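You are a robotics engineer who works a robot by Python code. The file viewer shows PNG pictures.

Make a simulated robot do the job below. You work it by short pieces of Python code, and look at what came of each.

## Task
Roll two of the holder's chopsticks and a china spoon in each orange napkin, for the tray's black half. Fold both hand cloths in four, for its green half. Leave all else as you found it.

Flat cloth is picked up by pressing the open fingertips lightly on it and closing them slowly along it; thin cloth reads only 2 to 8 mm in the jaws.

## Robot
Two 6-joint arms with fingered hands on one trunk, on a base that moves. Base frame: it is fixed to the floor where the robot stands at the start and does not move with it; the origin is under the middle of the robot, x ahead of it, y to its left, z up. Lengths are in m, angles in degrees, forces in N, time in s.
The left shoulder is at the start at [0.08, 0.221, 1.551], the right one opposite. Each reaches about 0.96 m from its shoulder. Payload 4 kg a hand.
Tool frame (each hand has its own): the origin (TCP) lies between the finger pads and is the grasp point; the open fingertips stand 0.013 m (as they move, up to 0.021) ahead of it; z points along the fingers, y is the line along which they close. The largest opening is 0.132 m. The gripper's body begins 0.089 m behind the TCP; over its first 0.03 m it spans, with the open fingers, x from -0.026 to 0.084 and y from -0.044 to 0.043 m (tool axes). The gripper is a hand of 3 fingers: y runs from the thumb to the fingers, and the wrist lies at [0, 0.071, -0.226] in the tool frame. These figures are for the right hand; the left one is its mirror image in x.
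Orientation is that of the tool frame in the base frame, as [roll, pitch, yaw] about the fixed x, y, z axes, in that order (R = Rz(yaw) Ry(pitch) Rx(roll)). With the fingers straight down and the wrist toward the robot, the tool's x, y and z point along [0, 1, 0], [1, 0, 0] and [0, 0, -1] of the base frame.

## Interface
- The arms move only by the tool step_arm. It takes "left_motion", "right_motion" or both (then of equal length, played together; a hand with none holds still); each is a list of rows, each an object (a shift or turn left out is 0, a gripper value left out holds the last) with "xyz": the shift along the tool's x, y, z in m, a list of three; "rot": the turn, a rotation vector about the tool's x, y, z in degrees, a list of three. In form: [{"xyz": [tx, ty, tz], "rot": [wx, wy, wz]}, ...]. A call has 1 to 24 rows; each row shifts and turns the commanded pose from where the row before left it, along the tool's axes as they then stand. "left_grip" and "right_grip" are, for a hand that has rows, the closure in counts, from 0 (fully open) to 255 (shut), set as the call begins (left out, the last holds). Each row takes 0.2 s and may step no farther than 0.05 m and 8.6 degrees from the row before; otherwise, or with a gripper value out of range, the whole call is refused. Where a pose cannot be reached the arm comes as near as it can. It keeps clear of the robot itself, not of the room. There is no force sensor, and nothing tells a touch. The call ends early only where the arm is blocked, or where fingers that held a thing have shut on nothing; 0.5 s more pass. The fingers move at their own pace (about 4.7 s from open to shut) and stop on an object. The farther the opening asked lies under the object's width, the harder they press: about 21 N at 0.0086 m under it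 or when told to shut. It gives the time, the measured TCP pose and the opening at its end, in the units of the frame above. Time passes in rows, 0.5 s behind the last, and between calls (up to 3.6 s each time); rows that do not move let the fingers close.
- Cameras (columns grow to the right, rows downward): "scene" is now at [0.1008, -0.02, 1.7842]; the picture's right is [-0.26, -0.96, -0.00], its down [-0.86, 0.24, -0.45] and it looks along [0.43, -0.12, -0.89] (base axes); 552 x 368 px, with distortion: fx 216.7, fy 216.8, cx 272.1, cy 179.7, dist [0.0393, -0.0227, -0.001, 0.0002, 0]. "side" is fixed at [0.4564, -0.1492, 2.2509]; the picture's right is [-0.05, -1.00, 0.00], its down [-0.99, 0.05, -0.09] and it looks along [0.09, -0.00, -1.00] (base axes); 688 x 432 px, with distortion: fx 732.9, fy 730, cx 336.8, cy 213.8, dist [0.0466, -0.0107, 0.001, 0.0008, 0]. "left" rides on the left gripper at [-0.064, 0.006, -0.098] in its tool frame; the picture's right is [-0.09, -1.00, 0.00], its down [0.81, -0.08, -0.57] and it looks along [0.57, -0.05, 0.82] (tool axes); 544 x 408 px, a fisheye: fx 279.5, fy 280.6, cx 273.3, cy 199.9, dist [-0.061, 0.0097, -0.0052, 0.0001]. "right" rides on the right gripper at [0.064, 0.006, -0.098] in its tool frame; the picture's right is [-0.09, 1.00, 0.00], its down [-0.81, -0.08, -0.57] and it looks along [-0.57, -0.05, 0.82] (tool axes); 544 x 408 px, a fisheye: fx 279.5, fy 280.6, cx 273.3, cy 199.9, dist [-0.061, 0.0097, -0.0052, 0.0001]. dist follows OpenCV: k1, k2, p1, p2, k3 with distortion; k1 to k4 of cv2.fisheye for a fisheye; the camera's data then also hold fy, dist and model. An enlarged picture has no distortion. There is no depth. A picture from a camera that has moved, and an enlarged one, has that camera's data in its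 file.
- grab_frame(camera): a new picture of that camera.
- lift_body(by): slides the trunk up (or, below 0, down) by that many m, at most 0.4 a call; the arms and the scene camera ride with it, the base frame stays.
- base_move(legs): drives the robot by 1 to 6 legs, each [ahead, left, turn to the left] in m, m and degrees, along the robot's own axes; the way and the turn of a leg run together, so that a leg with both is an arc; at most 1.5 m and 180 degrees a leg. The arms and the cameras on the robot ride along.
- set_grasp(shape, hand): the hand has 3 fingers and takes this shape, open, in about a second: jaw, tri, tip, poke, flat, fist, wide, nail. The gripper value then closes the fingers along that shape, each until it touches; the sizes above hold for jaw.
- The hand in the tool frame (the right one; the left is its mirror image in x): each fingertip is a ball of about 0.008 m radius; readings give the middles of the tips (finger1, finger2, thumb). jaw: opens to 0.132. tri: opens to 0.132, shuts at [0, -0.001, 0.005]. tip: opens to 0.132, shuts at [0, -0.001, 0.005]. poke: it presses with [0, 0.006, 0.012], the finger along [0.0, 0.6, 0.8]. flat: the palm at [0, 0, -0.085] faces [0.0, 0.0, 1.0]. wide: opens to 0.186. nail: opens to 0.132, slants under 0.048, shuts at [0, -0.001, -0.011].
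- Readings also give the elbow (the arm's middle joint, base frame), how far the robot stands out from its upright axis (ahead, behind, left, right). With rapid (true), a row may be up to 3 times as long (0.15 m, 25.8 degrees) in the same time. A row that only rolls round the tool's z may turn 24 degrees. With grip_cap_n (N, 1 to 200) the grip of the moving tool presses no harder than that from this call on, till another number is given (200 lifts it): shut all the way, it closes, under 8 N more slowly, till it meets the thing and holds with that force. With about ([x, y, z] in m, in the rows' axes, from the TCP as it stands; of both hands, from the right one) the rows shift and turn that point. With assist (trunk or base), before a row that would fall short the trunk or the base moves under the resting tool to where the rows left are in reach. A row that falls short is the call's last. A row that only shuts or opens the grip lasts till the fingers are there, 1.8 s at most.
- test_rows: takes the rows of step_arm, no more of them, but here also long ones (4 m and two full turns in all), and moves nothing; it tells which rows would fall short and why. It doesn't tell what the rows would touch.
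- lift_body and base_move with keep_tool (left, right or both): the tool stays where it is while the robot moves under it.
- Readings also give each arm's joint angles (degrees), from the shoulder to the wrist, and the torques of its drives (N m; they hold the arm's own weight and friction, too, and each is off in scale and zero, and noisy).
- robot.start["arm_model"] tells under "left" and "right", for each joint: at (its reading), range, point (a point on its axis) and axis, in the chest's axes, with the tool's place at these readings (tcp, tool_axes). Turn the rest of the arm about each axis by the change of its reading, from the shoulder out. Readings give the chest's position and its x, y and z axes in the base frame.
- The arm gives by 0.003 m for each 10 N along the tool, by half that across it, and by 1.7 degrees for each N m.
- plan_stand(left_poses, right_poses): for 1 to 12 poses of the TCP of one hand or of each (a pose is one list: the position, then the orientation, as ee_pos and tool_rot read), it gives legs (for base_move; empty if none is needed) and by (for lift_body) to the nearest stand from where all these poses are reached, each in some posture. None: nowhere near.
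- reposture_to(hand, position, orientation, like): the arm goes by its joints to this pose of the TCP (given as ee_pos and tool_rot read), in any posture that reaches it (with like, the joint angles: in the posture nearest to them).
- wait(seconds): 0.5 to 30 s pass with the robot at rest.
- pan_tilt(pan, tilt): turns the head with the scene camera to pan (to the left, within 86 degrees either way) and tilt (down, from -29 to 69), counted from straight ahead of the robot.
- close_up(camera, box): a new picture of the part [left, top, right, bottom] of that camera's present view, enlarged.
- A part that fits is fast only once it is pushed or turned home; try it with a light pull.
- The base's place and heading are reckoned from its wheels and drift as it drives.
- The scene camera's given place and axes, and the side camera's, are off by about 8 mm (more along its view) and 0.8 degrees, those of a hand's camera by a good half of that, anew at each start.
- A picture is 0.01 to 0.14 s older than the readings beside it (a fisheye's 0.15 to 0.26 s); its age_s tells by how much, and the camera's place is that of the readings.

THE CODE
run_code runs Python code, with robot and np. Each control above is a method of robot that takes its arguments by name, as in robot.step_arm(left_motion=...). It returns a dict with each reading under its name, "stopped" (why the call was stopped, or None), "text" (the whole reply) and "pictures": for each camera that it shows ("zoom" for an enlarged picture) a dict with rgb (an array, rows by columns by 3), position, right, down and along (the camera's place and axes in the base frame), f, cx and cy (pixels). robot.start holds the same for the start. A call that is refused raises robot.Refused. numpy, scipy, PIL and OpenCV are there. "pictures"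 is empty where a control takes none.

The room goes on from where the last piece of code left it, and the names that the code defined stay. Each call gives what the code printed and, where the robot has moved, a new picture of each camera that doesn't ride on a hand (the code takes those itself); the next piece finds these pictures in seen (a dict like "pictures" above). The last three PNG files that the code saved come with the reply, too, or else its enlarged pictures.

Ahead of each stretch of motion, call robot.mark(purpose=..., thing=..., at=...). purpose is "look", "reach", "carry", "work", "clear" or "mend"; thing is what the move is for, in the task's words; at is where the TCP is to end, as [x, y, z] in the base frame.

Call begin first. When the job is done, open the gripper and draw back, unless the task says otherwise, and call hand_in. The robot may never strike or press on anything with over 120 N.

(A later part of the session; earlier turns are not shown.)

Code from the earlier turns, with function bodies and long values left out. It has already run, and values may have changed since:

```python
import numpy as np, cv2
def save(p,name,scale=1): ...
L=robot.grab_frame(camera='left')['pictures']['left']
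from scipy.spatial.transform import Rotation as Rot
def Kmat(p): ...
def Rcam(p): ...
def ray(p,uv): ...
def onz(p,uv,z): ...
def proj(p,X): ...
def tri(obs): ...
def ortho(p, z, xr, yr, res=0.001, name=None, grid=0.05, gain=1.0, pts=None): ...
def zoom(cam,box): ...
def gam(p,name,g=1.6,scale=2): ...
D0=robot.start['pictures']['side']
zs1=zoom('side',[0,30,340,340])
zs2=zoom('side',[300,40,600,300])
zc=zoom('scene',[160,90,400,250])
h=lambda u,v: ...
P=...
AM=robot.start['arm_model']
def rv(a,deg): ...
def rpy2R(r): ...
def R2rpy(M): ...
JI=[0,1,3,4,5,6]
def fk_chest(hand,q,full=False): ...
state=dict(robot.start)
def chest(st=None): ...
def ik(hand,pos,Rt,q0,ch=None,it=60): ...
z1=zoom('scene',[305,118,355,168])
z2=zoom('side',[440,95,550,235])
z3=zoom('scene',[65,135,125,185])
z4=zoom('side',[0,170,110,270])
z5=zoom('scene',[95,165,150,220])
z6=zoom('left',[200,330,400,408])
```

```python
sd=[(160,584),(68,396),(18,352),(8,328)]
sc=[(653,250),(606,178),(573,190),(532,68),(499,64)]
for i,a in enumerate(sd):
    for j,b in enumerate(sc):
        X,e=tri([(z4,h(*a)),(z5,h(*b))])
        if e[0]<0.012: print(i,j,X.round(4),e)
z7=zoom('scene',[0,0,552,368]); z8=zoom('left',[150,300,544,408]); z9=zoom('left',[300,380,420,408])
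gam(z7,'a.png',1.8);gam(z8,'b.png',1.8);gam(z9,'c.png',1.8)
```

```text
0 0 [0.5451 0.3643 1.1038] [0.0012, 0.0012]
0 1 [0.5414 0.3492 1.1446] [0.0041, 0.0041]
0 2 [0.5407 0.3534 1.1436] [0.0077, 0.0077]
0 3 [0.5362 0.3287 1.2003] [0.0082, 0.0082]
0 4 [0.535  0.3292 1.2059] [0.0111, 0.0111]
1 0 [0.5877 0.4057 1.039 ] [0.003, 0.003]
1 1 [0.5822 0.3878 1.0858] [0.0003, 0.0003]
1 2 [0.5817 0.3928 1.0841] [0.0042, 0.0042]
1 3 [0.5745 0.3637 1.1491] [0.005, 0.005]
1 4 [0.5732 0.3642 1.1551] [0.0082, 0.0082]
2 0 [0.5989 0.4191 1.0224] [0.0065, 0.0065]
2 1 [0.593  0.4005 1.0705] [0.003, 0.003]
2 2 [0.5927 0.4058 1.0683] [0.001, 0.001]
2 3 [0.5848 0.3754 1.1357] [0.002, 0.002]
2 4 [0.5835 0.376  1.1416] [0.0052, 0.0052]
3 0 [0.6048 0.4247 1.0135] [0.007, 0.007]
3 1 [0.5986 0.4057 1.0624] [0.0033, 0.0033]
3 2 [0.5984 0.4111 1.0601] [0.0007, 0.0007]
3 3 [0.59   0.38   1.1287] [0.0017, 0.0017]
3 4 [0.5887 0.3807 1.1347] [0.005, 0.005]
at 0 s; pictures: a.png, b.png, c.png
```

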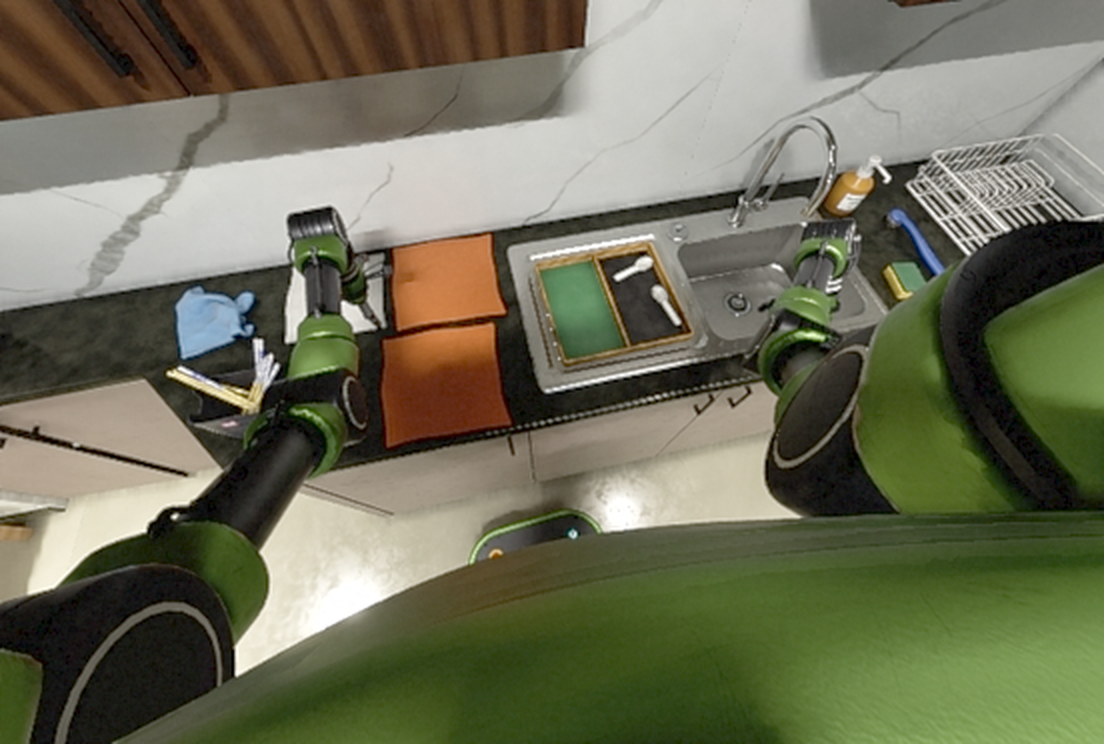

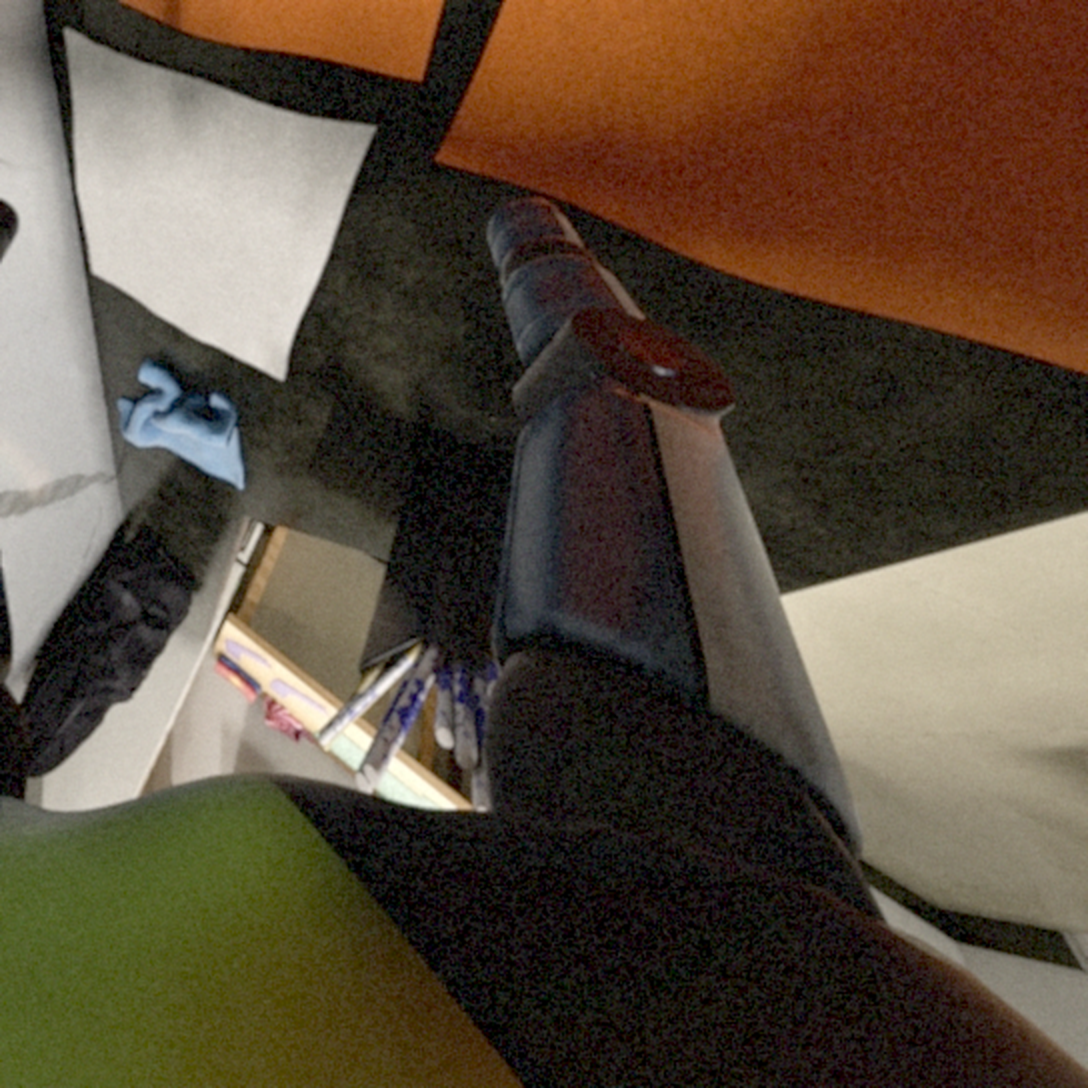

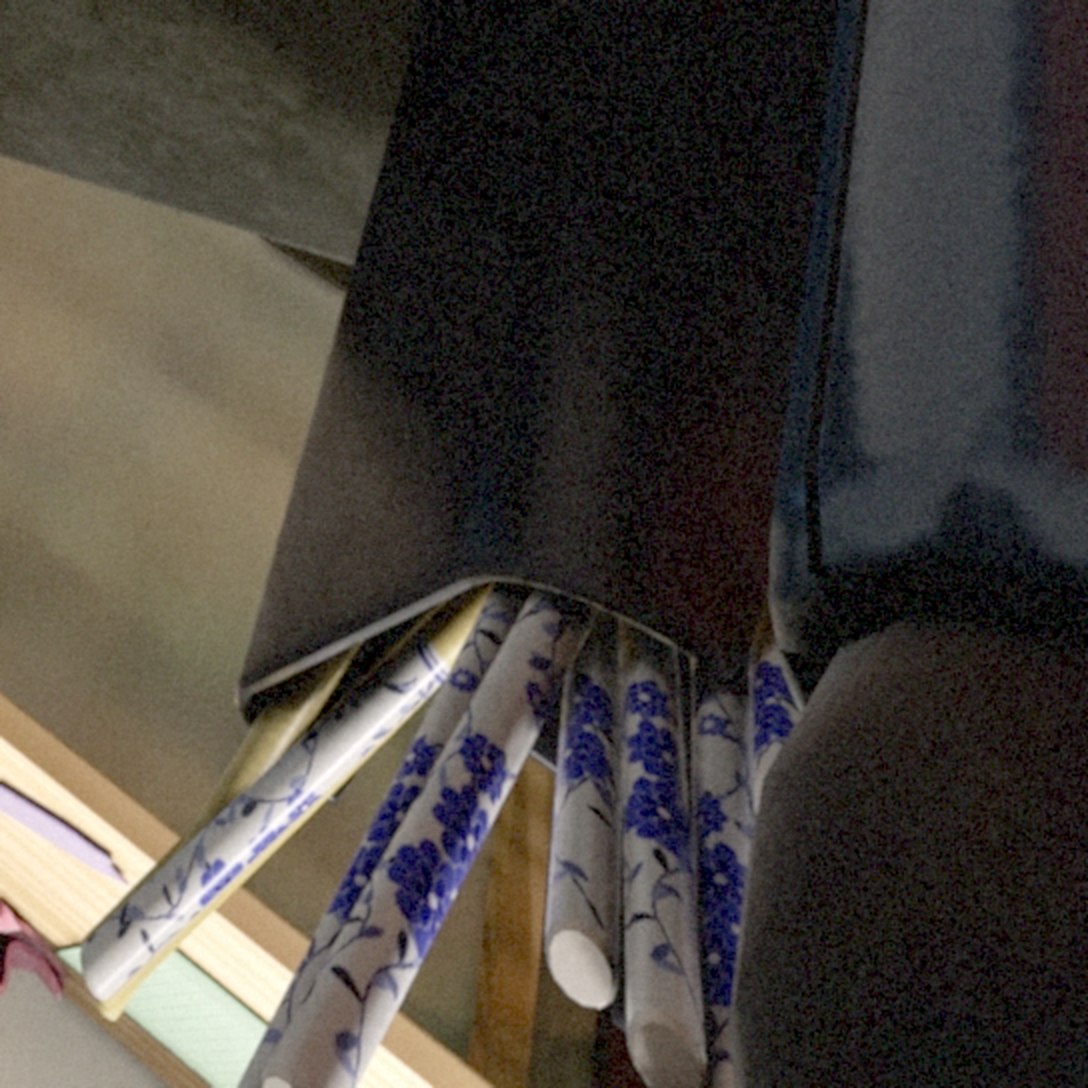

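```python
zw=zoom('scene',[0,90,280,290])
ortho(zw,0.885,(0.3,1.05),(-0.2,1.15),res=0.0012,name='a.png',gain=1.8,grid=0.1)
ortho(D0,0.885,(0.2,1.05),(-0.8,0.5),res=0.0012,name='b.png',gain=1.8,grid=0.1)
print('cab corner',tri([(D0,(411,54)),(z7,h(584,46))]))
```

```text
cab corner (array([ 0.69000631, -0.24153538,  1.48210606]), [0.0004, 0.0004])
at 0 s; pictures: a.png, b.png
```

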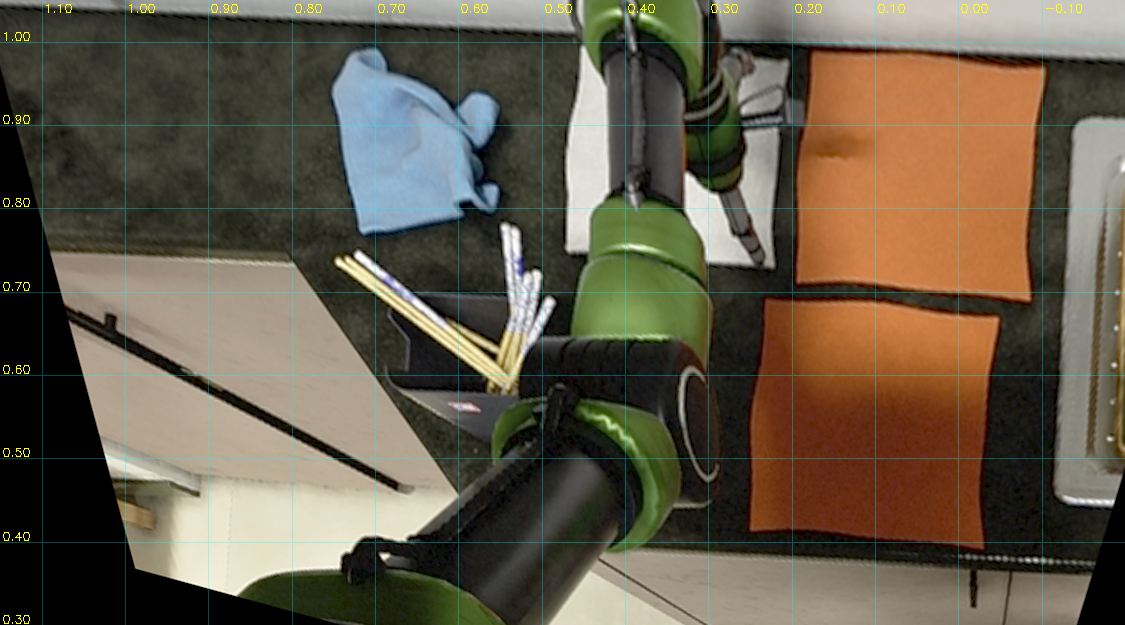

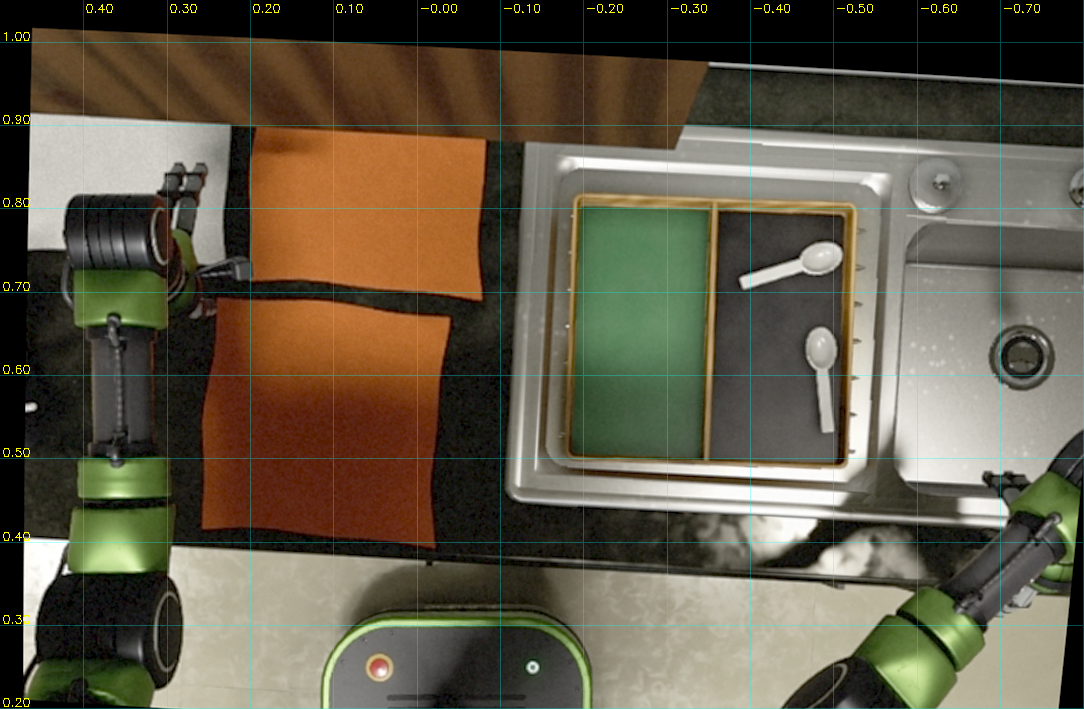

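```python
def unit(v): v=np.array(v,float); return v/np.linalg.norm(v)
def frame(z,y):
    z=unit(z); y=np.array(y,float); y=unit(y-z*(y@z)); return np.stack([np.cross(y,z),y,z],1)
def frame_zx(z,x):
    z=unit(z); x=np.array(x,float); x=unit(x-z*(x@z)); return np.stack([x,np.cross(z,x),z],1)
def down(yaw):  # tool y at this heading
    a=np.radians(yaw); return frame([0,0,-1],[np.cos(a),np.sin(a),0])
RX=lambda d:rv([1,0,0],d); RY=lambda d:rv([0,1,0],d); RZ=lambda d:rv([0,0,1],d)
def ik_best(hand,p,Rm,ch):
    best=None
    for q5,q7 in[(0,0),(40,90),(-40,-90),(40,-90),(-40,90),(0,160),(0,-160)]:
        q,ep,er,pts=ik(hand,p,Rm,[0,35,0,70,q5,-80,q7],ch)
        rng=np.array(AM[hand]['range'])[JI]; mg=np.minimum(q[JI]-rng[:,0],rng[:,1]-q[JI]).min()
        sc=ep+er*0.003-1e-5*mg+(1e-3 if q[5]>0 else 0)
        if best is None or sc<best[0]: best=(sc,q,ep,er,pts)
    return best[1:]
keys=[('c0','left',[0.545,0.375,1.085],frame_zx([1,0,0],[0,0.5,-0.87])),
('lay','left',[0.64,0.045,0.895],down(90)),
('sp1','right',[0.72,-0.42,0.91],down(-157)),
('sp2','right',[0.57,-0.485,0.91],down(-90)),
('splay','right',[0.53,0.045,0.9],down(-90)),
('1L','left',[0.46,-0.005,0.895],down(90)),('1R','right',[0.64,-0.015,0.895],down(-90)),
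('1Le','left',[0.46,0.08,0.92],RX(-45)@down(90)),('1Re','right',[0.64,0.08,0.92],RX(-45)@down(-90)),
('2L','left',[0.46,0.235,0.895],down(90)),('2R','right',[0.64,0.22,0.895],down(-90)),
('2Le','left',[0.46,-0.08,0.91],RX(45)@down(90)),('2Re','right',[0.64,-0.09,0.91],RX(45)@down(-90)),
('tray','right',[0.65,-0.39,0.91],down(-90))]
cp,cR=chest()
for dz,dx in[(0,0),(-0.1,0),(-0.18,0),(-0.1,0.05)]:
    print('dz',dz,'dx',dx)
    for n,hd,p,Rm in keys:
        q,ep,er,pts=ik_best(hd,p,Rm,(cp+[dx,0,dz],cR))
        print('  ',n,q[JI].round(0),round(ep,3),round(er,1),'elbow',pts[2].round(2))
```

```text
dz 0 dx 0
   c0 [ 42.  -8.  96.  71. -78. -23.] 0.0 0.0 elbow [0.07 0.21 1.17]
   lay [-11.  40.  28.  44. -66.  83.] 0.0 0.0 elbow [0.34 0.17 1.29]
   sp1 [ 21.  54.   4.  45. -36. 105.] 0.026 2.7 elbow [ 0.38 -0.34  1.36]
   sp2 [ 34.  48.  15.  32. -88.  47.] 0.003 0.2 elbow [ 0.33 -0.39  1.33]
   splay [-23.  19.  64.  39. -69. 104.] 0.0 0.0 elbow [ 0.22 -0.16  1.21]
   1L [-22.   5.  81.  38. -73. 105.] 0.0 0.0 elbow [0.15 0.19 1.18]
   1R [-14.  43.  21.  45. -62.  82.] 0.0 0.0 elbow [ 0.36 -0.15  1.3 ]
   1Le [ 10.   6.  64.  82. -98.  69.] 0.0 0.0 elbow [0.16 0.23 1.18]
   1Re [-36.  58.   2.  -4. -62. 127.] 0.089 1.4 elbow [ 0.35 -0.02  1.38]
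   2L [ 13.   2.  85.  39. -96.  78.] 0.0 0.0 elbow [0.13 0.23 1.18]
   2R [-34.  39.  37.  39. -52. 106.] 0.076 5.7 elbow [ 0.3  -0.07  1.28]
   2Le [-47.  36.  35.  -4. -75. 138.] 0.0 0.0 elbow [0.25 0.04 1.27]
   2Re [  8.  45.   3.  80. -92.  47.] 0.055 0.9 elbow [ 0.37 -0.26  1.31]
   tray [ 23.  54.   4.  36. -78.  53.] 0.025 1.0 elbow [ 0.38 -0.35  1.36]
dz -0.1 dx 0
   c0 [ 42.  -9. 113.  69. -83.  -7.] 0.0 0.0 elbow [0.07 0.21 1.07]
   lay [-11.  31.  60.  39. -84.  99.] 0.0 0.0 elbow [0.3  0.18 1.15]
   sp1 [ 22.  42.  44.  32. -59. 125.] 0.0 0.0 elbow [ 0.34 -0.32  1.2 ]
   sp2 [  34.   36.   55.   35. -112.   63.] 0.0 0.0 elbow [ 0.29 -0.36  1.17]
   splay [-23.  17.  83.  36. -83. 114.] 0.0 0.0 elbow [ 0.21 -0.16  1.1 ]
   1L [-22.   5.  98.  37. -86. 115.] 0.0 0.0 elbow [0.14 0.19 1.08]
   1R [-14.  33.  58.  39. -82. 101.] 0.0 0.0 elbow [ 0.31 -0.17  1.16]
   1Le [  10.    1.   87.   85. -100.   88.] 0.0 0.0 elbow [0.12 0.23 1.08]
   1Re [-36.  64.   2.  -4. -69. 128.] 0.044 0.7 elbow [ 0.37 -0.01  1.32]
   2L [  13.    2.  102.   41. -108.   89.] 0.0 0.0 elbow [0.13 0.23 1.08]
   2R [-33.  60.   8.  41. -51. 103.] 0.027 1.8 elbow [ 0.37 -0.03  1.3 ]
   2Le [-47.  29.  63.  -3. -96. 137.] 0.0 0.0 elbow [0.23 0.06 1.14]
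   2Re [  8.  38.  31.  82. -96.  68.] 0.0 0.0 elbow [ 0.34 -0.26  1.18]
   tray [  23.   42.   44.   37. -101.   70.] 0.0 0.0 elbow [ 0.34 -0.33  1.2 ]
dz -0.18 dx 0
   c0 [ 42.  -5. 123.  68. -89.   6.] 0.0 0.0 elbow [0.08 0.22 0.99]
   lay [-11.  32.  73.  39. -94. 107.] 0.0 0.0 elbow [0.31 0.18 1.07]
   sp1 [ 22.  41.  59.  28. -72. 133.] 0.0 0.0 elbow [ 0.34 -0.32  1.11]
   sp2 [  34.   36.   68.   39. -115.   72.] 0.029 7.5 elbow [ 0.29 -0.36  1.09]
   splay [-23.  19.  93.  36. -93. 122.] 0.0 0.0 elbow [ 0.23 -0.16  1.03]
   1L [-22.   8. 109.  37. -97. 123.] 0.0 0.0 elbow [0.16 0.19 1.  ]
   1R [-14.  33.  71.  39. -92. 109.] 0.0 0.0 elbow [ 0.31 -0.17  1.08]
   1Le [  10.    1.  101.   87. -101.  101.] 0.0 0.0 elbow [0.12 0.23 1.  ]
   1Re [-36.  65.  11.  -4. -80. 127.] 0.013 0.2 elbow [ 0.37 -0.01  1.25]
   2L [  13.    5.  112.   45. -115.   99.] 0.012 3.1 elbow [0.15 0.24 1.  ]
   2R [-33.  58.  25.  37. -63. 112.] 0.0 0.0 elbow [ 0.36 -0.04  1.2 ]
   2Le [ -47.   30.   76.   -4. -109.  136.] 0.0 0.0 elbow [0.23 0.06 1.06]
   2Re [  8.  31.  57.  85. -98.  87.] 0.0 0.0 elbow [ 0.3  -0.25  1.07]
   tray [  23.   41.   59.   40. -112.   79.] 0.0 0.0 elbow [ 0.33 -0.33  1.11]
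dz -0.1 dx 0.05
   c0 [ 49. -14. 118.  71. -89.  -9.] 0.0 0.0 elbow [0.09 0.18 1.08]
   lay [-12.  22.  75.  39. -88. 103.] 0.0 0.0 elbow [0.3  0.19 1.12]
   sp1 [ 23.  31.  62.  30. -67. 128.] 0.0 0.0 elbow [ 0.34 -0.31  1.15]
   sp2 [  37.   28.   68.   35. -115.   64.] 0.011 2.9 elbow [ 0.3  -0.35  1.14]
   splay [-26.  10.  92.  36. -84. 118.] 0.0 0.0 elbow [ 0.22 -0.18  1.09]
   1L [-25.  -2. 106.  36. -85. 118.] 0.0 0.0 elbow [0.15 0.21 1.07]
   1R [-15.  23.  73.  39. -85. 105.] 0.0 0.0 elbow [ 0.31 -0.17  1.12]
   1Le [  12.   -6.   95.   85. -102.   88.] 0.0 0.0 elbow [0.13 0.22 1.07]
   1Re [-39.  60.   8.  -4. -71. 130.] 0.008 0.2 elbow [ 0.4  -0.01  1.3 ]
   2L [  14.   -6.  110.   41. -110.   88.] 0.0 0.0 elbow [0.13 0.22 1.07]
   2R [-36.  48.  31.  38. -58. 111.] 0.0 0.0 elbow [ 0.37 -0.04  1.23]
   2Le [ -51.   23.   73.   -3. -100.  141.] 0.0 0.0 elbow [0.24 0.08 1.12]
   2Re [  9.  24.  54.  83. -98.  78.] 0.0 0.0 elbow [ 0.32 -0.25  1.12]
   tray [  25.   32.   62.   38. -109.   73.] 0.0 0.0 elbow [ 0.34 -0.32  1.15]
at 0 s; pictures: none, as the robot has not moved
```

```python
from scipy.interpolate import PchipInterpolator
from scipy.spatial.transform import Slerp
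cmd={hd:(np.array(state[hd+'_ee_pos']),rpy2R(state[hd+'_tool_rot'])) for hd in('left','right')}
def meas(hd,st=None):
    st=st or state; return np.array(st[hd+'_ee_pos']),rpy2R(st[hd+'_tool_rot'])
def ang(A,B): return np.degrees(np.linalg.norm(Rot.from_matrix(A.T@B).as_rotvec()))
def dense(start,wps,v,w,M=400):
    Ps=[np.array(start[0])]+[np.array(p,float) for p,_ in wps]; Rs=[start[1]]
    for _,Rm in wps: Rs.append(Rs[-1] if Rm is None else Rm)
    c=[0]
    for i in range(1,len(Ps)): c.append(c[-1]+max(np.linalg.norm(Ps[i]-Ps[i-1])/v,ang(Rs[i-1],Rs[i])/w,1e-3))
    c=np.array(c); s=np.linspace(0,c[-1],M); s[-1]=c[-1]
    P=PchipInterpolator(c,np.array(Ps))(s); Q=Slerp(c,Rot.from_matrix(np.array(Rs)))(s)
    d=np.maximum(np.linalg.norm(np.diff(P,axis=0),axis=1)/v,np.degrees((Q[:-1].inv()*Q[1:]).magnitude())/w)+1e-9
    return P,Q,np.r_[0,np.cumsum(d)]
def prof(n,ease=True):
    sp=np.ones(n)
    if ease and n>=5:
        sp[0]=0.45;sp[1]=0.85;sp[-1]=0.3;sp[-2]=0.65
        if n>=8: sp[-3]=0.9
    return np.cumsum(sp)/sp.sum()
def plan(left=None,right=None,v=0.04,w=7.5,n=None,ease=True,start=None):
    start=start or cmd
    D={hd:dense(start[hd],wp,v,w) for hd,wp in(('left',left),('right',right)) if wp is not None}
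    T=max(d[2][-1] for d in D.values())
    if n is None:
        n=max(1,int(np.ceil(T-1e-6)))
        while np.diff(np.r_[0,prof(n,ease)]).max()*T>1.001: n+=1
    out={}
    for hd,(P,Q,c) in D.items():
        u=np.clip(prof(n,ease)*c[-1],0,c[-1])
        out[hd]=list(zip(np.array([np.interp(u,c,P[:,k]) for k in range(3)]).T,Slerp(c,Q)(u).as_matrix()))
    return out
def torows(start,poses):
    p,Rm=start;rows=[]
    for q,Q in poses:
        rows.append({'xyz':[float(a) for a in Rm.T@(q-p)],'rot':[float(a) for a in np.degrees(Rot.from_matrix(Rm.T@Q).as_rotvec())]}); p,Rm=q,Q
    return rows
def segd(a,b,c,d,n=12):
    A=a+(b-a)*np.linspace(0,1,n)[:,None]; e=d-c; t=np.clip((A-c)@e/max(e@e,1e-12),0,1)
    return np.linalg.norm(A-(c+t[:,None]*e),axis=1).min()
def caps(hd,p,Rm,pts,op=0.04):
    sx=1 if hd=='right' else -1; T=lambda x,y,z:p+Rm@np.array([sx*x,y,z])
    return {'upper':(pts[1],pts[2],0.06),'fore':(pts[2],pts[4],0.05),'wrist':(pts[4],pts[4],0.068),'neck':(pts[4],T(0,0.005,-0.135),0.042),
     'palm':(T(0,0,-0.135),T(0,0,-0.10),0.046),'cam':(T(0.064,0.006,-0.10),T(0.04,0.006,-0.125),0.022),
     'fing':(T(0,0.04,-0.09),T(0,op/2+0.012,-0.02),0.022),'thumb':(T(0,-0.035,-0.09),T(0,-op/2-0.012,-0.02),0.014)}
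ZC=0.885
OBS={'holder':(np.array([0.535,0.465,0.9]),np.array([0.535,0.465,1.0]),0.065),
 'c0':(np.array([0.535,0.44,0.98]),np.array([0.545,0.364,1.104]),0.005),'c1':(np.array([0.54,0.46,0.98]),np.array([0.582,0.388,1.086]),0.005),
 'c3':(np.array([0.54,0.46,0.98]),np.array([0.588,0.378,1.135]),0.008),'cl':(np.array([0.54,0.47,0.98]),np.array([0.58,0.55,1.12]),0.012)}
def check(pl,ch=None,q0=None,verbose=True,op=0.04):
    ch=ch or chest(); res={}; C={}
    for hd,poses in pl.items():
        q=np.array((q0 or {}).get(hd,state[hd+'_joint angles']),float); worst=(0,0); Q=[]; C[hd]=[]; mn={}
        for i,(p,Rm) in enumerate(poses):
            q,ep,er,pts=ik(hd,p,Rm,q,ch); Q.append(q[JI]); worst=(max(worst[0],ep),max(worst[1],er))
            cs=caps(hd,p,Rm,pts,op); C[hd].append(cs)
            for k,(a,b,r) in cs.items():
                for o,(c,d,r2) in OBS.items():
                    dd=segd(a,b,c,d)-r-r2
                    if dd<mn.get(o,(9,))[0]: mn[o]=(round(dd,3),k,i)
                for x in a+(b-a)*np.linspace(0,1,5)[:,None]:
                    t={'wall':0.985+0.052*x[1]-x[0]-r,'cab':np.hypot(max(0,0.69+0.052*x[1]-x[0]),max(0,1.48-x[2]))-r}
                    if k not in('fing','thumb'): t['counter']=np.hypot(max(0,0.378+0.052*x[1]-x[0]),max(0,x[2]-ZC))-r
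                    for o,dd in t.items():
                        if dd<mn.get(o,(9,))[0]: mn[o]=(round(dd,3),k,i)
        Q=np.array(Q); res[hd]=q
        if verbose:
            print(hd,len(poses),'rows; ik err %.4f %.1f'%worst,'qmin',Q.min(0).round(),'qmax',Q.max(0).round(),'end',Q[-1].round(),'dq',abs(np.diff(Q,axis=0)).max().round() if len(Q)>1 else 0)
            print('   near:',{o:(float(v[0]),)+v[1:] for o,v in mn.items() if v[0]<0.06})
    if len(C)==2 and verbose:
        m=min((segd(a,b,c,d)-r-r2,k,k2,i) for i,(A,B) in enumerate(zip(C['left'],C['right'])) for k,(a,b,r) in A.items() for k2,(c,d,r2) in B.items())
        print('   arm-arm',round(m[0],3),m[1:])
    return res
def counts(op): return int(np.clip(round(255*(1-op/0.132)),0,255))
def report(hs=('left','right')):
    for hd in hs:
        p,Rm=meas(hd); print(hd,'at',p,'err mm',((p-cmd[hd][0])*1000).round(1),'deg %.2f'%ang(Rm,cmd[hd][1]),'open',state[hd+'_opening'],'q',np.array(state[hd+'_joint angles'])[JI].round(),'tau',np.array(state[hd+'_joint torques'])[JI])
    print('t',state['time_s'],'chest',state['chest position'],'stopped',state['stopped'])
def upd(r):
    global state
    state={**state,**{k:v for k,v in r.items() if k!='pictures'}}; return r
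def run(pl,lg=None,rg=None,cap=None,quiet=False,**kw):
    n=len(next(iter(pl.values()))); nch=int(np.ceil(n/24)); edges=np.linspace(0,n,nch+1).round().astype(int)
    for a,b in zip(edges[:-1],edges[1:]):
        args=dict(kw)
        for hd,ps in pl.items(): args[hd+'_motion']=torows(cmd[hd],ps[a:b])
        if a==0:
            if lg is not None: args['left_grip']=lg
            if rg is not None: args['right_grip']=rg
            if cap is not None: args['grip_cap_n']=cap
        r=upd(robot.step_arm(**args))
        for hd,ps in pl.items(): cmd[hd]=ps[b-1]
        if r['stopped']:
            print('STOPPED',r['stopped']); report(pl.keys())
            for hd in pl: cmd[hd]=meas(hd)
            return r
    if not quiet: report(pl.keys())
    return r
def hold(hs,n=1): return {hd:[cmd[hd]]*n for hd in hs}
def grab(c): return robot.grab_frame(camera=c)['pictures'][c]
Rc0=frame_zx([1,0,0],[0,0.55,-0.83])
pl=plan(left=[([0.60,0.21,1.09],Slerp([0,1],Rot.from_matrix([cmd['left'][1],Rc0]))(0.35).as_matrix()),([0.49,0.27,1.16],Slerp([0,1],Rot.from_matrix([cmd['left'][1],Rc0]))(0.75).as_matrix()),([0.46,0.375,1.19],Rc0)],
        right=[([0.50,-0.58,1.05],down(-50)),([0.62,-0.46,1.10],down(-120)),([0.69,-0.43,1.10],down(-157))])
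check(pl,op=0.08)
```

```text
left 23 rows; ik err 0.0000 0.0 qmin [   0.  -21.   60.    1. -109.  -13.] qmax [ 54.  35. 130.  70. -89.  10.] end [ 54. -18. 122.  70. -94. -13.] dq 9.0
   near: {}
right 23 rows; ik err 0.0785 19.1 qmin [  23.   35.   44.  -29. -115.  -48.] qmax [ 48.  42.  71.  42. -77. 134.] end [ 23.  37.  69.  29. -77. 134.] dq 11.0
   near: {}
   arm-arm 0.314 ('upper', 'upper', 19)
at 0 s; pictures: none, as the robot has not moved
```

```python
def fkw(hd,q,ch=None):
    cp,cR=ch or chest(); x,Rm=fk_chest(hd,q); return cR@x+cp,cR@Rm
def jway(hd,goal,qg=None,k=8,bump=(0,0,0),start=None,q0=None,ch=None):
    start=start or cmd[hd]; ch=ch or chest()
    qa=ik(hd,start[0],start[1],q0 if q0 is not None else state[hd+'_joint angles'],ch)[0]
    qb,ep,er,_=ik(hd,goal[0],goal[1],qg,ch) if qg is not None else ik_best(hd,goal[0],goal[1],ch)
    if ep>0.002: print('goal unreachable',ep,er)
    W=[]
    for s in np.linspace(0,1,k+1)[1:-1]:
        p,Rm=fkw(hd,qa+(qb-qa)*s,ch); W.append((p+np.array(bump)*np.sin(np.pi*s),Rm))
    return W+[(np.array(goal[0],float),goal[1])]
def test(pl):
    a={hd+'_motion':torows(cmd[hd],ps[:24]) for hd,ps in pl.items()}
    print(robot.test_rows(**a)['text'][:600])
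wl=[([0.60,0.21,1.09],Slerp([0,1],Rot.from_matrix([cmd['left'][1],Rc0]))(0.35).as_matrix()),([0.49,0.27,1.16],Slerp([0,1],Rot.from_matrix([cmd['left'][1],Rc0]))(0.75).as_matrix()),([0.46,0.375,1.19],Rc0)]
wr=jway('right',([0.69,-0.43,1.10],down(-157)))
for p,Rm in wr: print(p.round(3),Rm[:,2].round(2))
pl=plan(left=wl,right=wr,w=8.3)
check(pl,op=0.08); test(pl)
```

```text
[ 0.462 -0.685  0.977] [ 0.14 -0.24 -0.96]
[ 0.514 -0.693  0.998] [ 0.21 -0.44 -0.87]
[ 0.555 -0.688  1.022] [ 0.21 -0.58 -0.79]
[ 0.585 -0.669  1.042] [ 0.14 -0.65 -0.75]
[ 0.611 -0.633  1.056] [ 0.06 -0.62 -0.78]
[ 0.635 -0.581  1.066] [-0.01 -0.5  -0.86]
[ 0.661 -0.512  1.078] [-0.03 -0.29 -0.96]
[ 0.69 -0.43  1.1 ] [ 0.  0. -1.]
left 24 rows; ik err 0.0000 0.0 qmin [   0.  -21.   59.    1. -109.  -13.] qmax [ 54.  35. 130.  70. -89.  10.] end [ 54. -18. 122.  70. -94. -13.] dq 8.0
   near: {}
right 24 rows; ik err 0.0000 0.0 qmin [  23.   37.   44.  -29. -107.  -48.] qmax [ 48.  38.  69.  29. -77. 134.] end [ 23.  37.  69.  29. -77. 134.] dq 9.0
   near: {}
   arm-arm 0.314 ('upper', 'upper', 20)
every row is in reach
left fingertips at the last pose, as now bent (base frame): [[0.464, 0.432, 1.241], [0.464, 0.445, 1.221], [0.463, 0.314, 1.149]]
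right fingertips at the last pose, as now bent (base frame): [[0.625, -0.469, 1.097], [0.615, -0.446, 1.097], [0.757, -0.399, 1.098]]
at 0 s; pictures: scene, side
```

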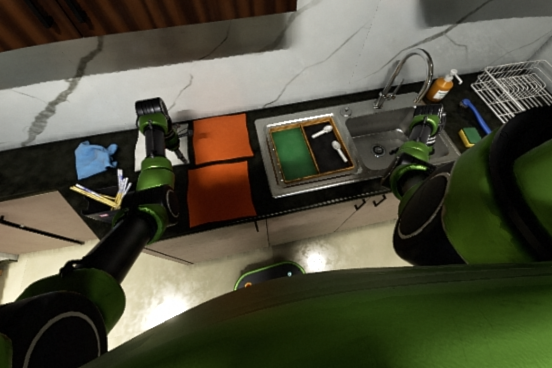

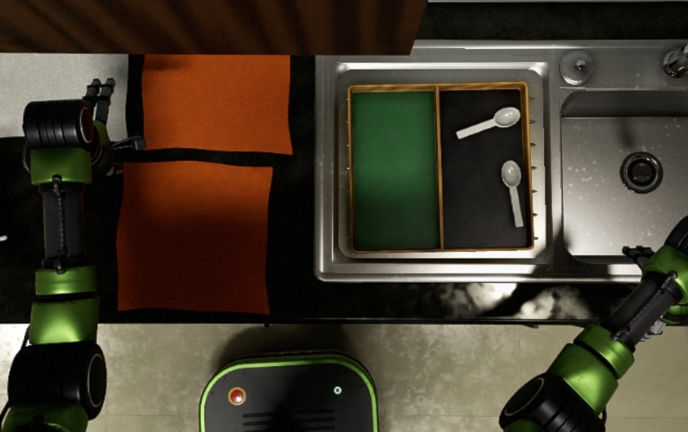

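```python
def keytest(keys,stands):
    cp,cR=chest()
    for d in stands:
        print('stand',d)
        for n,hd,p,Rm in keys:
            q,ep,er,pts=ik_best(hd,p,Rm,(cp+d,cR))
            print('  ',n,q[JI].round(0),'FAIL %.3f %.1f'%(ep,er) if ep>0.001 or er>0.5 else '','elbow',pts[2].round(2))
keys=[('c0','left',[0.545,0.375,1.085],frame_zx([1,0,0],[0,0.5,-0.87])),
('lay','left',[0.48,0.21,0.895],down(180)),('lay0','left',[0.48,0.21,0.895],RY(-15)@down(0)),
('sp1','right',[0.72,-0.42,0.91],down(-157)),
('sp2','right',[0.57,-0.485,0.91],down(90)),
('splay','right',[0.48,0.11,0.9],down(0)),('splay2','right',[0.48,0.11,0.9],down(180)),
('1L','left',[0.425,0.20,0.895],down(172)),('1R','right',[0.415,0.03,0.895],down(188)),
('1Le','left',[0.52,0.20,0.92],RY(45)@down(172)),('1Re','right',[0.51,0.03,0.92],RY(45)@down(188)),
('2L','left',[0.67,0.19,0.895],down(172)),('2R','right',[0.66,0.01,0.895],down(188)),
('2Le','left',[0.38,0.2,0.92],RY(-35)@down(172)),('2Re','right',[0.37,0.02,0.92],RY(-35)@down(188)),
('tray','right',[0.645,-0.44,0.91],down(90))]
keytest(keys,[np.array(a) for a in[(0,0,-0.1),(0.03,0.1,-0.1),(0.0,0.1,-0.06)]])
```

```text
stand [ 0.   0.  -0.1]
   c0 [ 42.  -9. 113.  69. -83.  -7.]  elbow [0.07 0.21 1.07]
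   lay [  -2.   -7.  112.   -1.  -64. -172.] FAIL 0.010 6.0 elbow [0.07 0.22 1.07]
   lay0 [  -1.    5.  102.    1. -115.    2.] FAIL 0.068 16.4 elbow [0.15 0.22 1.08]
   sp1 [ 22.  42.  44.  32. -59. 125.]  elbow [ 0.34 -0.32  1.2 ]
   sp2 [  22.   23.   75.  -37.  -83. -112.]  elbow [ 0.25 -0.29  1.12]
   splay [ -35.   32.   60.   26. -115.   43.] FAIL 0.034 8.5 elbow [ 0.27 -0.09  1.15]
   splay2 [ -45.   13.   88.  -28.  -73. -133.]  elbow [ 0.17 -0.13  1.09]
   1L [ -2. -16. 119.   4. -63. 172.] FAIL 0.003 1.8 elbow [0.01 0.22 1.08]
   1R [ -42.   -3.  107.  -23.  -71. -145.]  elbow [ 0.09 -0.21  1.07]
   1Le [  -1.   27.   68.    5. -100.  172.] FAIL 0.006 4.0 elbow [0.29 0.22 1.14]
   1Re [ -24.   36.   54.    7.  -92. -162.]  elbow [ 0.31 -0.12  1.17]
   2L [ -2.  22.  75.   4. -57. 172.] FAIL 0.002 1.2 elbow [0.26 0.21 1.12]
   2R [ -23.   29.   65.  -12.  -55. -161.]  elbow [ 0.27 -0.14  1.14]
   2Le [ -5. -42. 124.   1.  -8. 172.] FAIL 0.004 2.5 elbow [-0.14  0.24  1.15]
   2Re [ -66.  -20.  113.  -71.  -63. -106.]  elbow [ 0.04 -0.3   1.08]
   tray [  15.   34.   58.  -39.  -82. -103.]  elbow [ 0.31 -0.28  1.16]
stand [ 0.03  0.1  -0.1 ]
   c0 [ 29. -22. 123.  65. -71.  -4.]  elbow [0.02 0.27 1.09]
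   lay [ -20.   -9.  113.  -14.  -66. -158.]  elbow [0.09 0.33 1.07]
   lay0 [ -16.    3.  104.    9. -115.   20.] FAIL 0.063 15.4 elbow [0.16 0.31 1.08]
   sp1 [ 31.  48.  33.  37. -60. 113.]  elbow [ 0.37 -0.28  1.23]
   sp2 [  33.   27.   70.  -34.  -75. -120.]  elbow [ 0.28 -0.23  1.13]
   splay [ -27.   19.   83.   25. -115.   39.] FAIL 0.082 20.6 elbow [ 0.25 -0.05  1.11]
   splay2 [ -38.   -0.  105.  -24.  -73. -142.]  elbow [ 0.14 -0.1   1.08]
   1L [ -24.  -17.  120.  -12.  -65. -162.]  elbow [0.04 0.35 1.08]
   1R [ -31.  -16.  119.  -16.  -66. -155.]  elbow [ 0.05 -0.16  1.08]
   1Le [ -12.   24.   73.    6. -101. -172.] FAIL 0.001 0.9 elbow [0.29 0.28 1.12]
   1Re [ -15.   24.   74.    6. -101. -169.]  elbow [ 0.29 -0.07  1.12]
   2L [ -14.   19.   79.   -4.  -58. -172.] FAIL 0.002 1.2 elbow [0.27 0.28 1.11]
   2R [ -14.   18.   81.   -5.  -59. -172.] FAIL 0.001 0.9 elbow [ 0.26 -0.08  1.11]
   2Le [ -53.  -38.  123.  -74.  -48. -102.]  elbow [-0.01  0.48  1.13]
   2Re [ -61.  -36.  122.  -74.  -56. -101.]  elbow [ 0.02 -0.29  1.12]
   tray [  25.   35.   56.  -37.  -75. -110.]  elbow [ 0.33 -0.22  1.17]
stand [ 0.    0.1  -0.06]
   c0 [ 26. -18. 114.  66. -66.  -8.]  elbow [0.01 0.29 1.12]
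   lay [ -19.   -5.  103.  -14.  -60. -159.]  elbow [0.08 0.32 1.11]
   lay0 [ -15.    7.   91.    7. -115.   18.] FAIL 0.029 7.1 elbow [0.16 0.3  1.12]
   sp1 [ 30.  61.   2.  43. -44. 102.] FAIL 0.032 2.6 elbow [ 0.38 -0.29  1.34]
   sp2 [  31.   32.   54.  -37.  -68. -112.]  elbow [ 0.28 -0.24  1.19]
   splay [ -26.   23.   68.   20. -115.   33.] FAIL 0.046 11.4 elbow [ 0.24 -0.04  1.16]
   splay2 [ -35.    3.   94.  -24.  -65. -141.]  elbow [ 0.13 -0.09  1.12]
   1L [ -22.  -13.  110.  -11.  -58. -164.]  elbow [0.04 0.34 1.12]
   1R [ -28.  -12.  109.  -15.  -60. -157.]  elbow [ 0.04 -0.14  1.12]
   1Le [ -11.   30.   56.    6.  -91. -172.] FAIL 0.004 2.6 elbow [0.3  0.28 1.19]
   1Re [ -15.   30.   58.    6.  -91. -171.]  elbow [ 0.29 -0.07  1.18]
   2L [ -13.   25.   64.   -4.  -49. -172.] FAIL 0.002 1.2 elbow [0.27 0.28 1.17]
   2R [ -13.   23.   66.   -5.  -50. -172.] FAIL 0.002 1.0 elbow [ 0.26 -0.08  1.16]
   2Le [-44. -33. 114. -77. -39. -99.]  elbow [-0.04  0.44  1.16]
   2Re [-52. -32. 113. -77. -46. -98.]  elbow [-0.02 -0.25  1.15]
   tray [ 24.  46.  30. -41. -64. -99.]  elbow [ 0.35 -0.24  1.26]
at 0 s; pictures: none, as the robot has not moved
```

```python
keys=[('c0','left',[0.545,0.375,1.085],frame_zx([1,0,0],[0,0.5,-0.87])),
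('lay','left',[0.64,0.045,0.895],down(90)),
('sp1','right',[0.72,-0.42,0.91],down(-157)),
('sp2','right',[0.57,-0.485,0.91],down(90)),
('sp2b','right',[0.57,-0.485,0.91],down(-90)),
('splay','right',[0.53,0.045,0.9],down(-90)),
('1L','left',[0.455,-0.005,0.895],down(90)),('1R','right',[0.625,-0.015,0.895],down(-90)),
('1Le','left',[0.455,0.08,0.92],RX(-35)@down(90)),('1Re','right',[0.625,0.07,0.92],RX(-35)@down(-90)),
('2L','left',[0.465,0.235,0.895],down(90)),('2R','right',[0.635,0.22,0.895],down(-90)),
('2Le','left',[0.455,-0.07,0.91],RX(40)@down(90)),('2Re','right',[0.625,-0.08,0.91],RX(40)@down(-90)),
('tray','right',[0.645,-0.45,0.91],down(-90))]
cp,cR=chest(); seeds={n:ik_best(hd,p,Rm,(cp+[0.03,0,-0.1],cR))[0] for n,hd,p,Rm in keys}
out=[]
for dx in(0,0.03,0.05):
  for dy in(0,0.03,0.06):
    for dz in(-0.08,-0.11,-0.14):
        ms=[]
        for n,hd,p,Rm in keys:
            if n=='sp2b':continue
            q,ep,er,pts=ik(hd,p,Rm,seeds[n],(cp+[dx,dy,dz],cR),it=25)
            ms.append((min(q[3]-15,115-abs(q[5]))-ep*1000-er,n))
        out.append((min(ms),dx,dy,dz))
for o in sorted(out,reverse=True)[:12]: print(o)
```

```text
((np.float64(9.297754026928006), '2R'), 0.03, 0.03, -0.08)
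((np.float64(7.64324985628057), '2L'), 0.05, 0, -0.08)
((np.float64(-3.4836086680618297), '2R'), 0.03, 0, -0.08)
((np.float64(-3.5726787048146815), 'tray'), 0, 0.03, -0.11)
((np.float64(-12.778764633760591), 'tray'), 0, 0.06, -0.11)
((np.float64(-13.525702557202424), '2R'), 0, 0, -0.11)
((np.float64(-13.704692979424472), '2R'), 0, 0.03, -0.08)
((np.float64(-15.434522799743148), 'tray'), 0.03, 0.06, -0.08)
((np.float64(-19.36236915079367), '2R'), 0, 0, -0.14)
((np.float64(-20.688685870951698), '2R'), 0.03, 0, -0.11)
((np.float64(-21.69837816266235), 'tray'), 0, 0.06, -0.08)
((np.float64(-29.045433564584535), '2R'), 0, 0, -0.08)
at 0 s; pictures: none, as the robot has not moved
```

```python
def sync():
    for hd in('left','right'): cmd[hd]=meas(hd)
VIEWS={}
def shots(tag,cams=('scene','side','left','right')):
    VIEWS[tag]={c:grab(c) for c in cams}; VIEWS[tag]['state']=dict(state); return VIEWS[tag]
shots('v0')
robot.mark(purpose='reach',thing='chopsticks in the holder',at=[0.545,0.375,1.085])
upd(robot.base_move(legs=[[0.04,0.03,0]])); sync(); report(); print(state['robot x, y, heading'])
shots('v1')
sl=Slerp([0,1],Rot.from_matrix([cmd['left'][1],Rc0]))
wl=[([0.62,0.22,1.09],sl(0.35).as_matrix()),([0.50,0.27,1.16],sl(0.75).as_matrix()),([0.465,0.375,1.175],Rc0)]
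wr=jway('right',([0.70,-0.425,1.08],down(-157)))
pl=plan(left=wl,right=wr,w=8.3)
check(pl,op=0.08)
```

```text
left at [0.7683 0.2486 1.0216] err mm [0. 0. 0.] deg 0.00 open 0.1318 q [   0.   37.   57.    0. -105.    0.] tau [-1.15 19.01  8.02 -0.05  0.28  0.19]
right at [ 0.438  -0.6377  0.9656] err mm [0. 0. 0.] deg 0.00 open 0.1318 q [  49.   37.   46.  -31. -109.  -52.] tau [-9.100e-01  2.805e+01  9.970e+00 -5.100e-01 -8.200e-01  2.000e-02]
t 1.8 chest [0.0449, 0.0278, 1.5507] stopped None
[0.0389, 0.0314, -0.2]
left 24 rows; ik err 0.0000 0.0 qmin [  -0.  -29.   60.    1. -109.  -19.] qmax [ 57.  35. 134.  70. -85.  13.] end [ 57. -25. 125.  70. -95. -19.] dq 8.0
   near: {}
right 24 rows; ik err 0.0000 0.0 qmin [  27.   33.   44.  -29. -107.  -48.] qmax [ 49.  38.  71.  30. -78. 131.] end [ 27.  33.  71.  30. -78. 131.] dq 8.0
   near: {}
   arm-arm 0.303 ('upper', 'upper', 21)
at 2 s; pictures: scene, side
```

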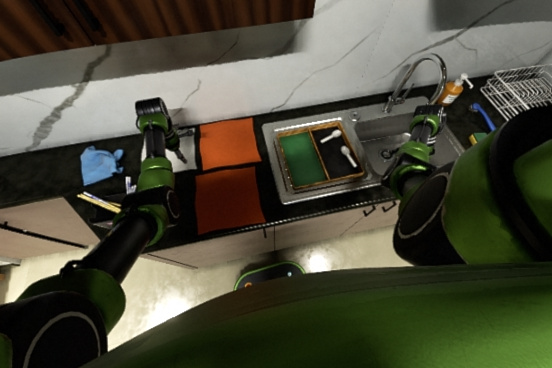

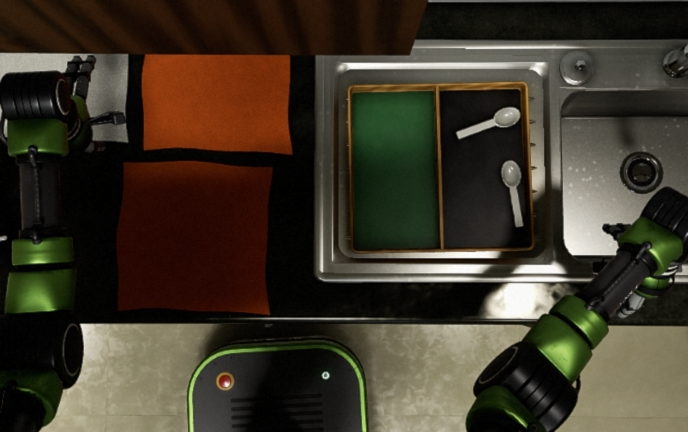

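```python
def zoom_at(cam,X,half,p=None):
    p=p or grab(cam); uv=proj(p,X)[0]; H,W=p['rgb'].shape[:2]
    hw=half; hh=half*H/W
    u=np.clip(uv[0],hw,W-hw); v=np.clip(uv[1],hh,H-hh)
    return zoom(cam,[u-hw,v-hh,u+hw,v+hh])
VIEWS['v1']['zs']=zoom('scene',[160,90,400,250]); VIEWS['v1']['zl']=zoom('side',[40,30,160,170]); VIEWS['v1']['zr']=zoom('side',[580,190,688,330])
run(pl,lg=counts(0.034),rg=counts(0.036))
V=shots('v2')
gam(V['left'],'a.png',1.6);gam(V['right'],'b.png',1.6)
V['zh']=zoom_at('scene',[0.56,0.45,1.06],50); gam(V['zh'],'c.png',1.8)
```

```text
left at [0.5091 0.2626 1.1549] err mm [  44.1 -112.4  -20.1] deg 24.37 open 0.0335 q [ 24. -25. 134.  42. -88.   1.] tau [-0.19  1.05  8.56  0.84  0.49 -0.06]
right at [ 0.6473 -0.567   1.0513] err mm [ -52.7 -142.   -28.7] deg 46.65 open 0.0363 q [ 33.  34.  66.  15. -87.  84.] tau [-1.17 28.03 11.82  0.07 -0.2   0.06]
t 6.4 chest [0.0432, 0.0282, 1.5507] stopped None
at 6 s; pictures: scene, side, a.png, b.png, c.png
```

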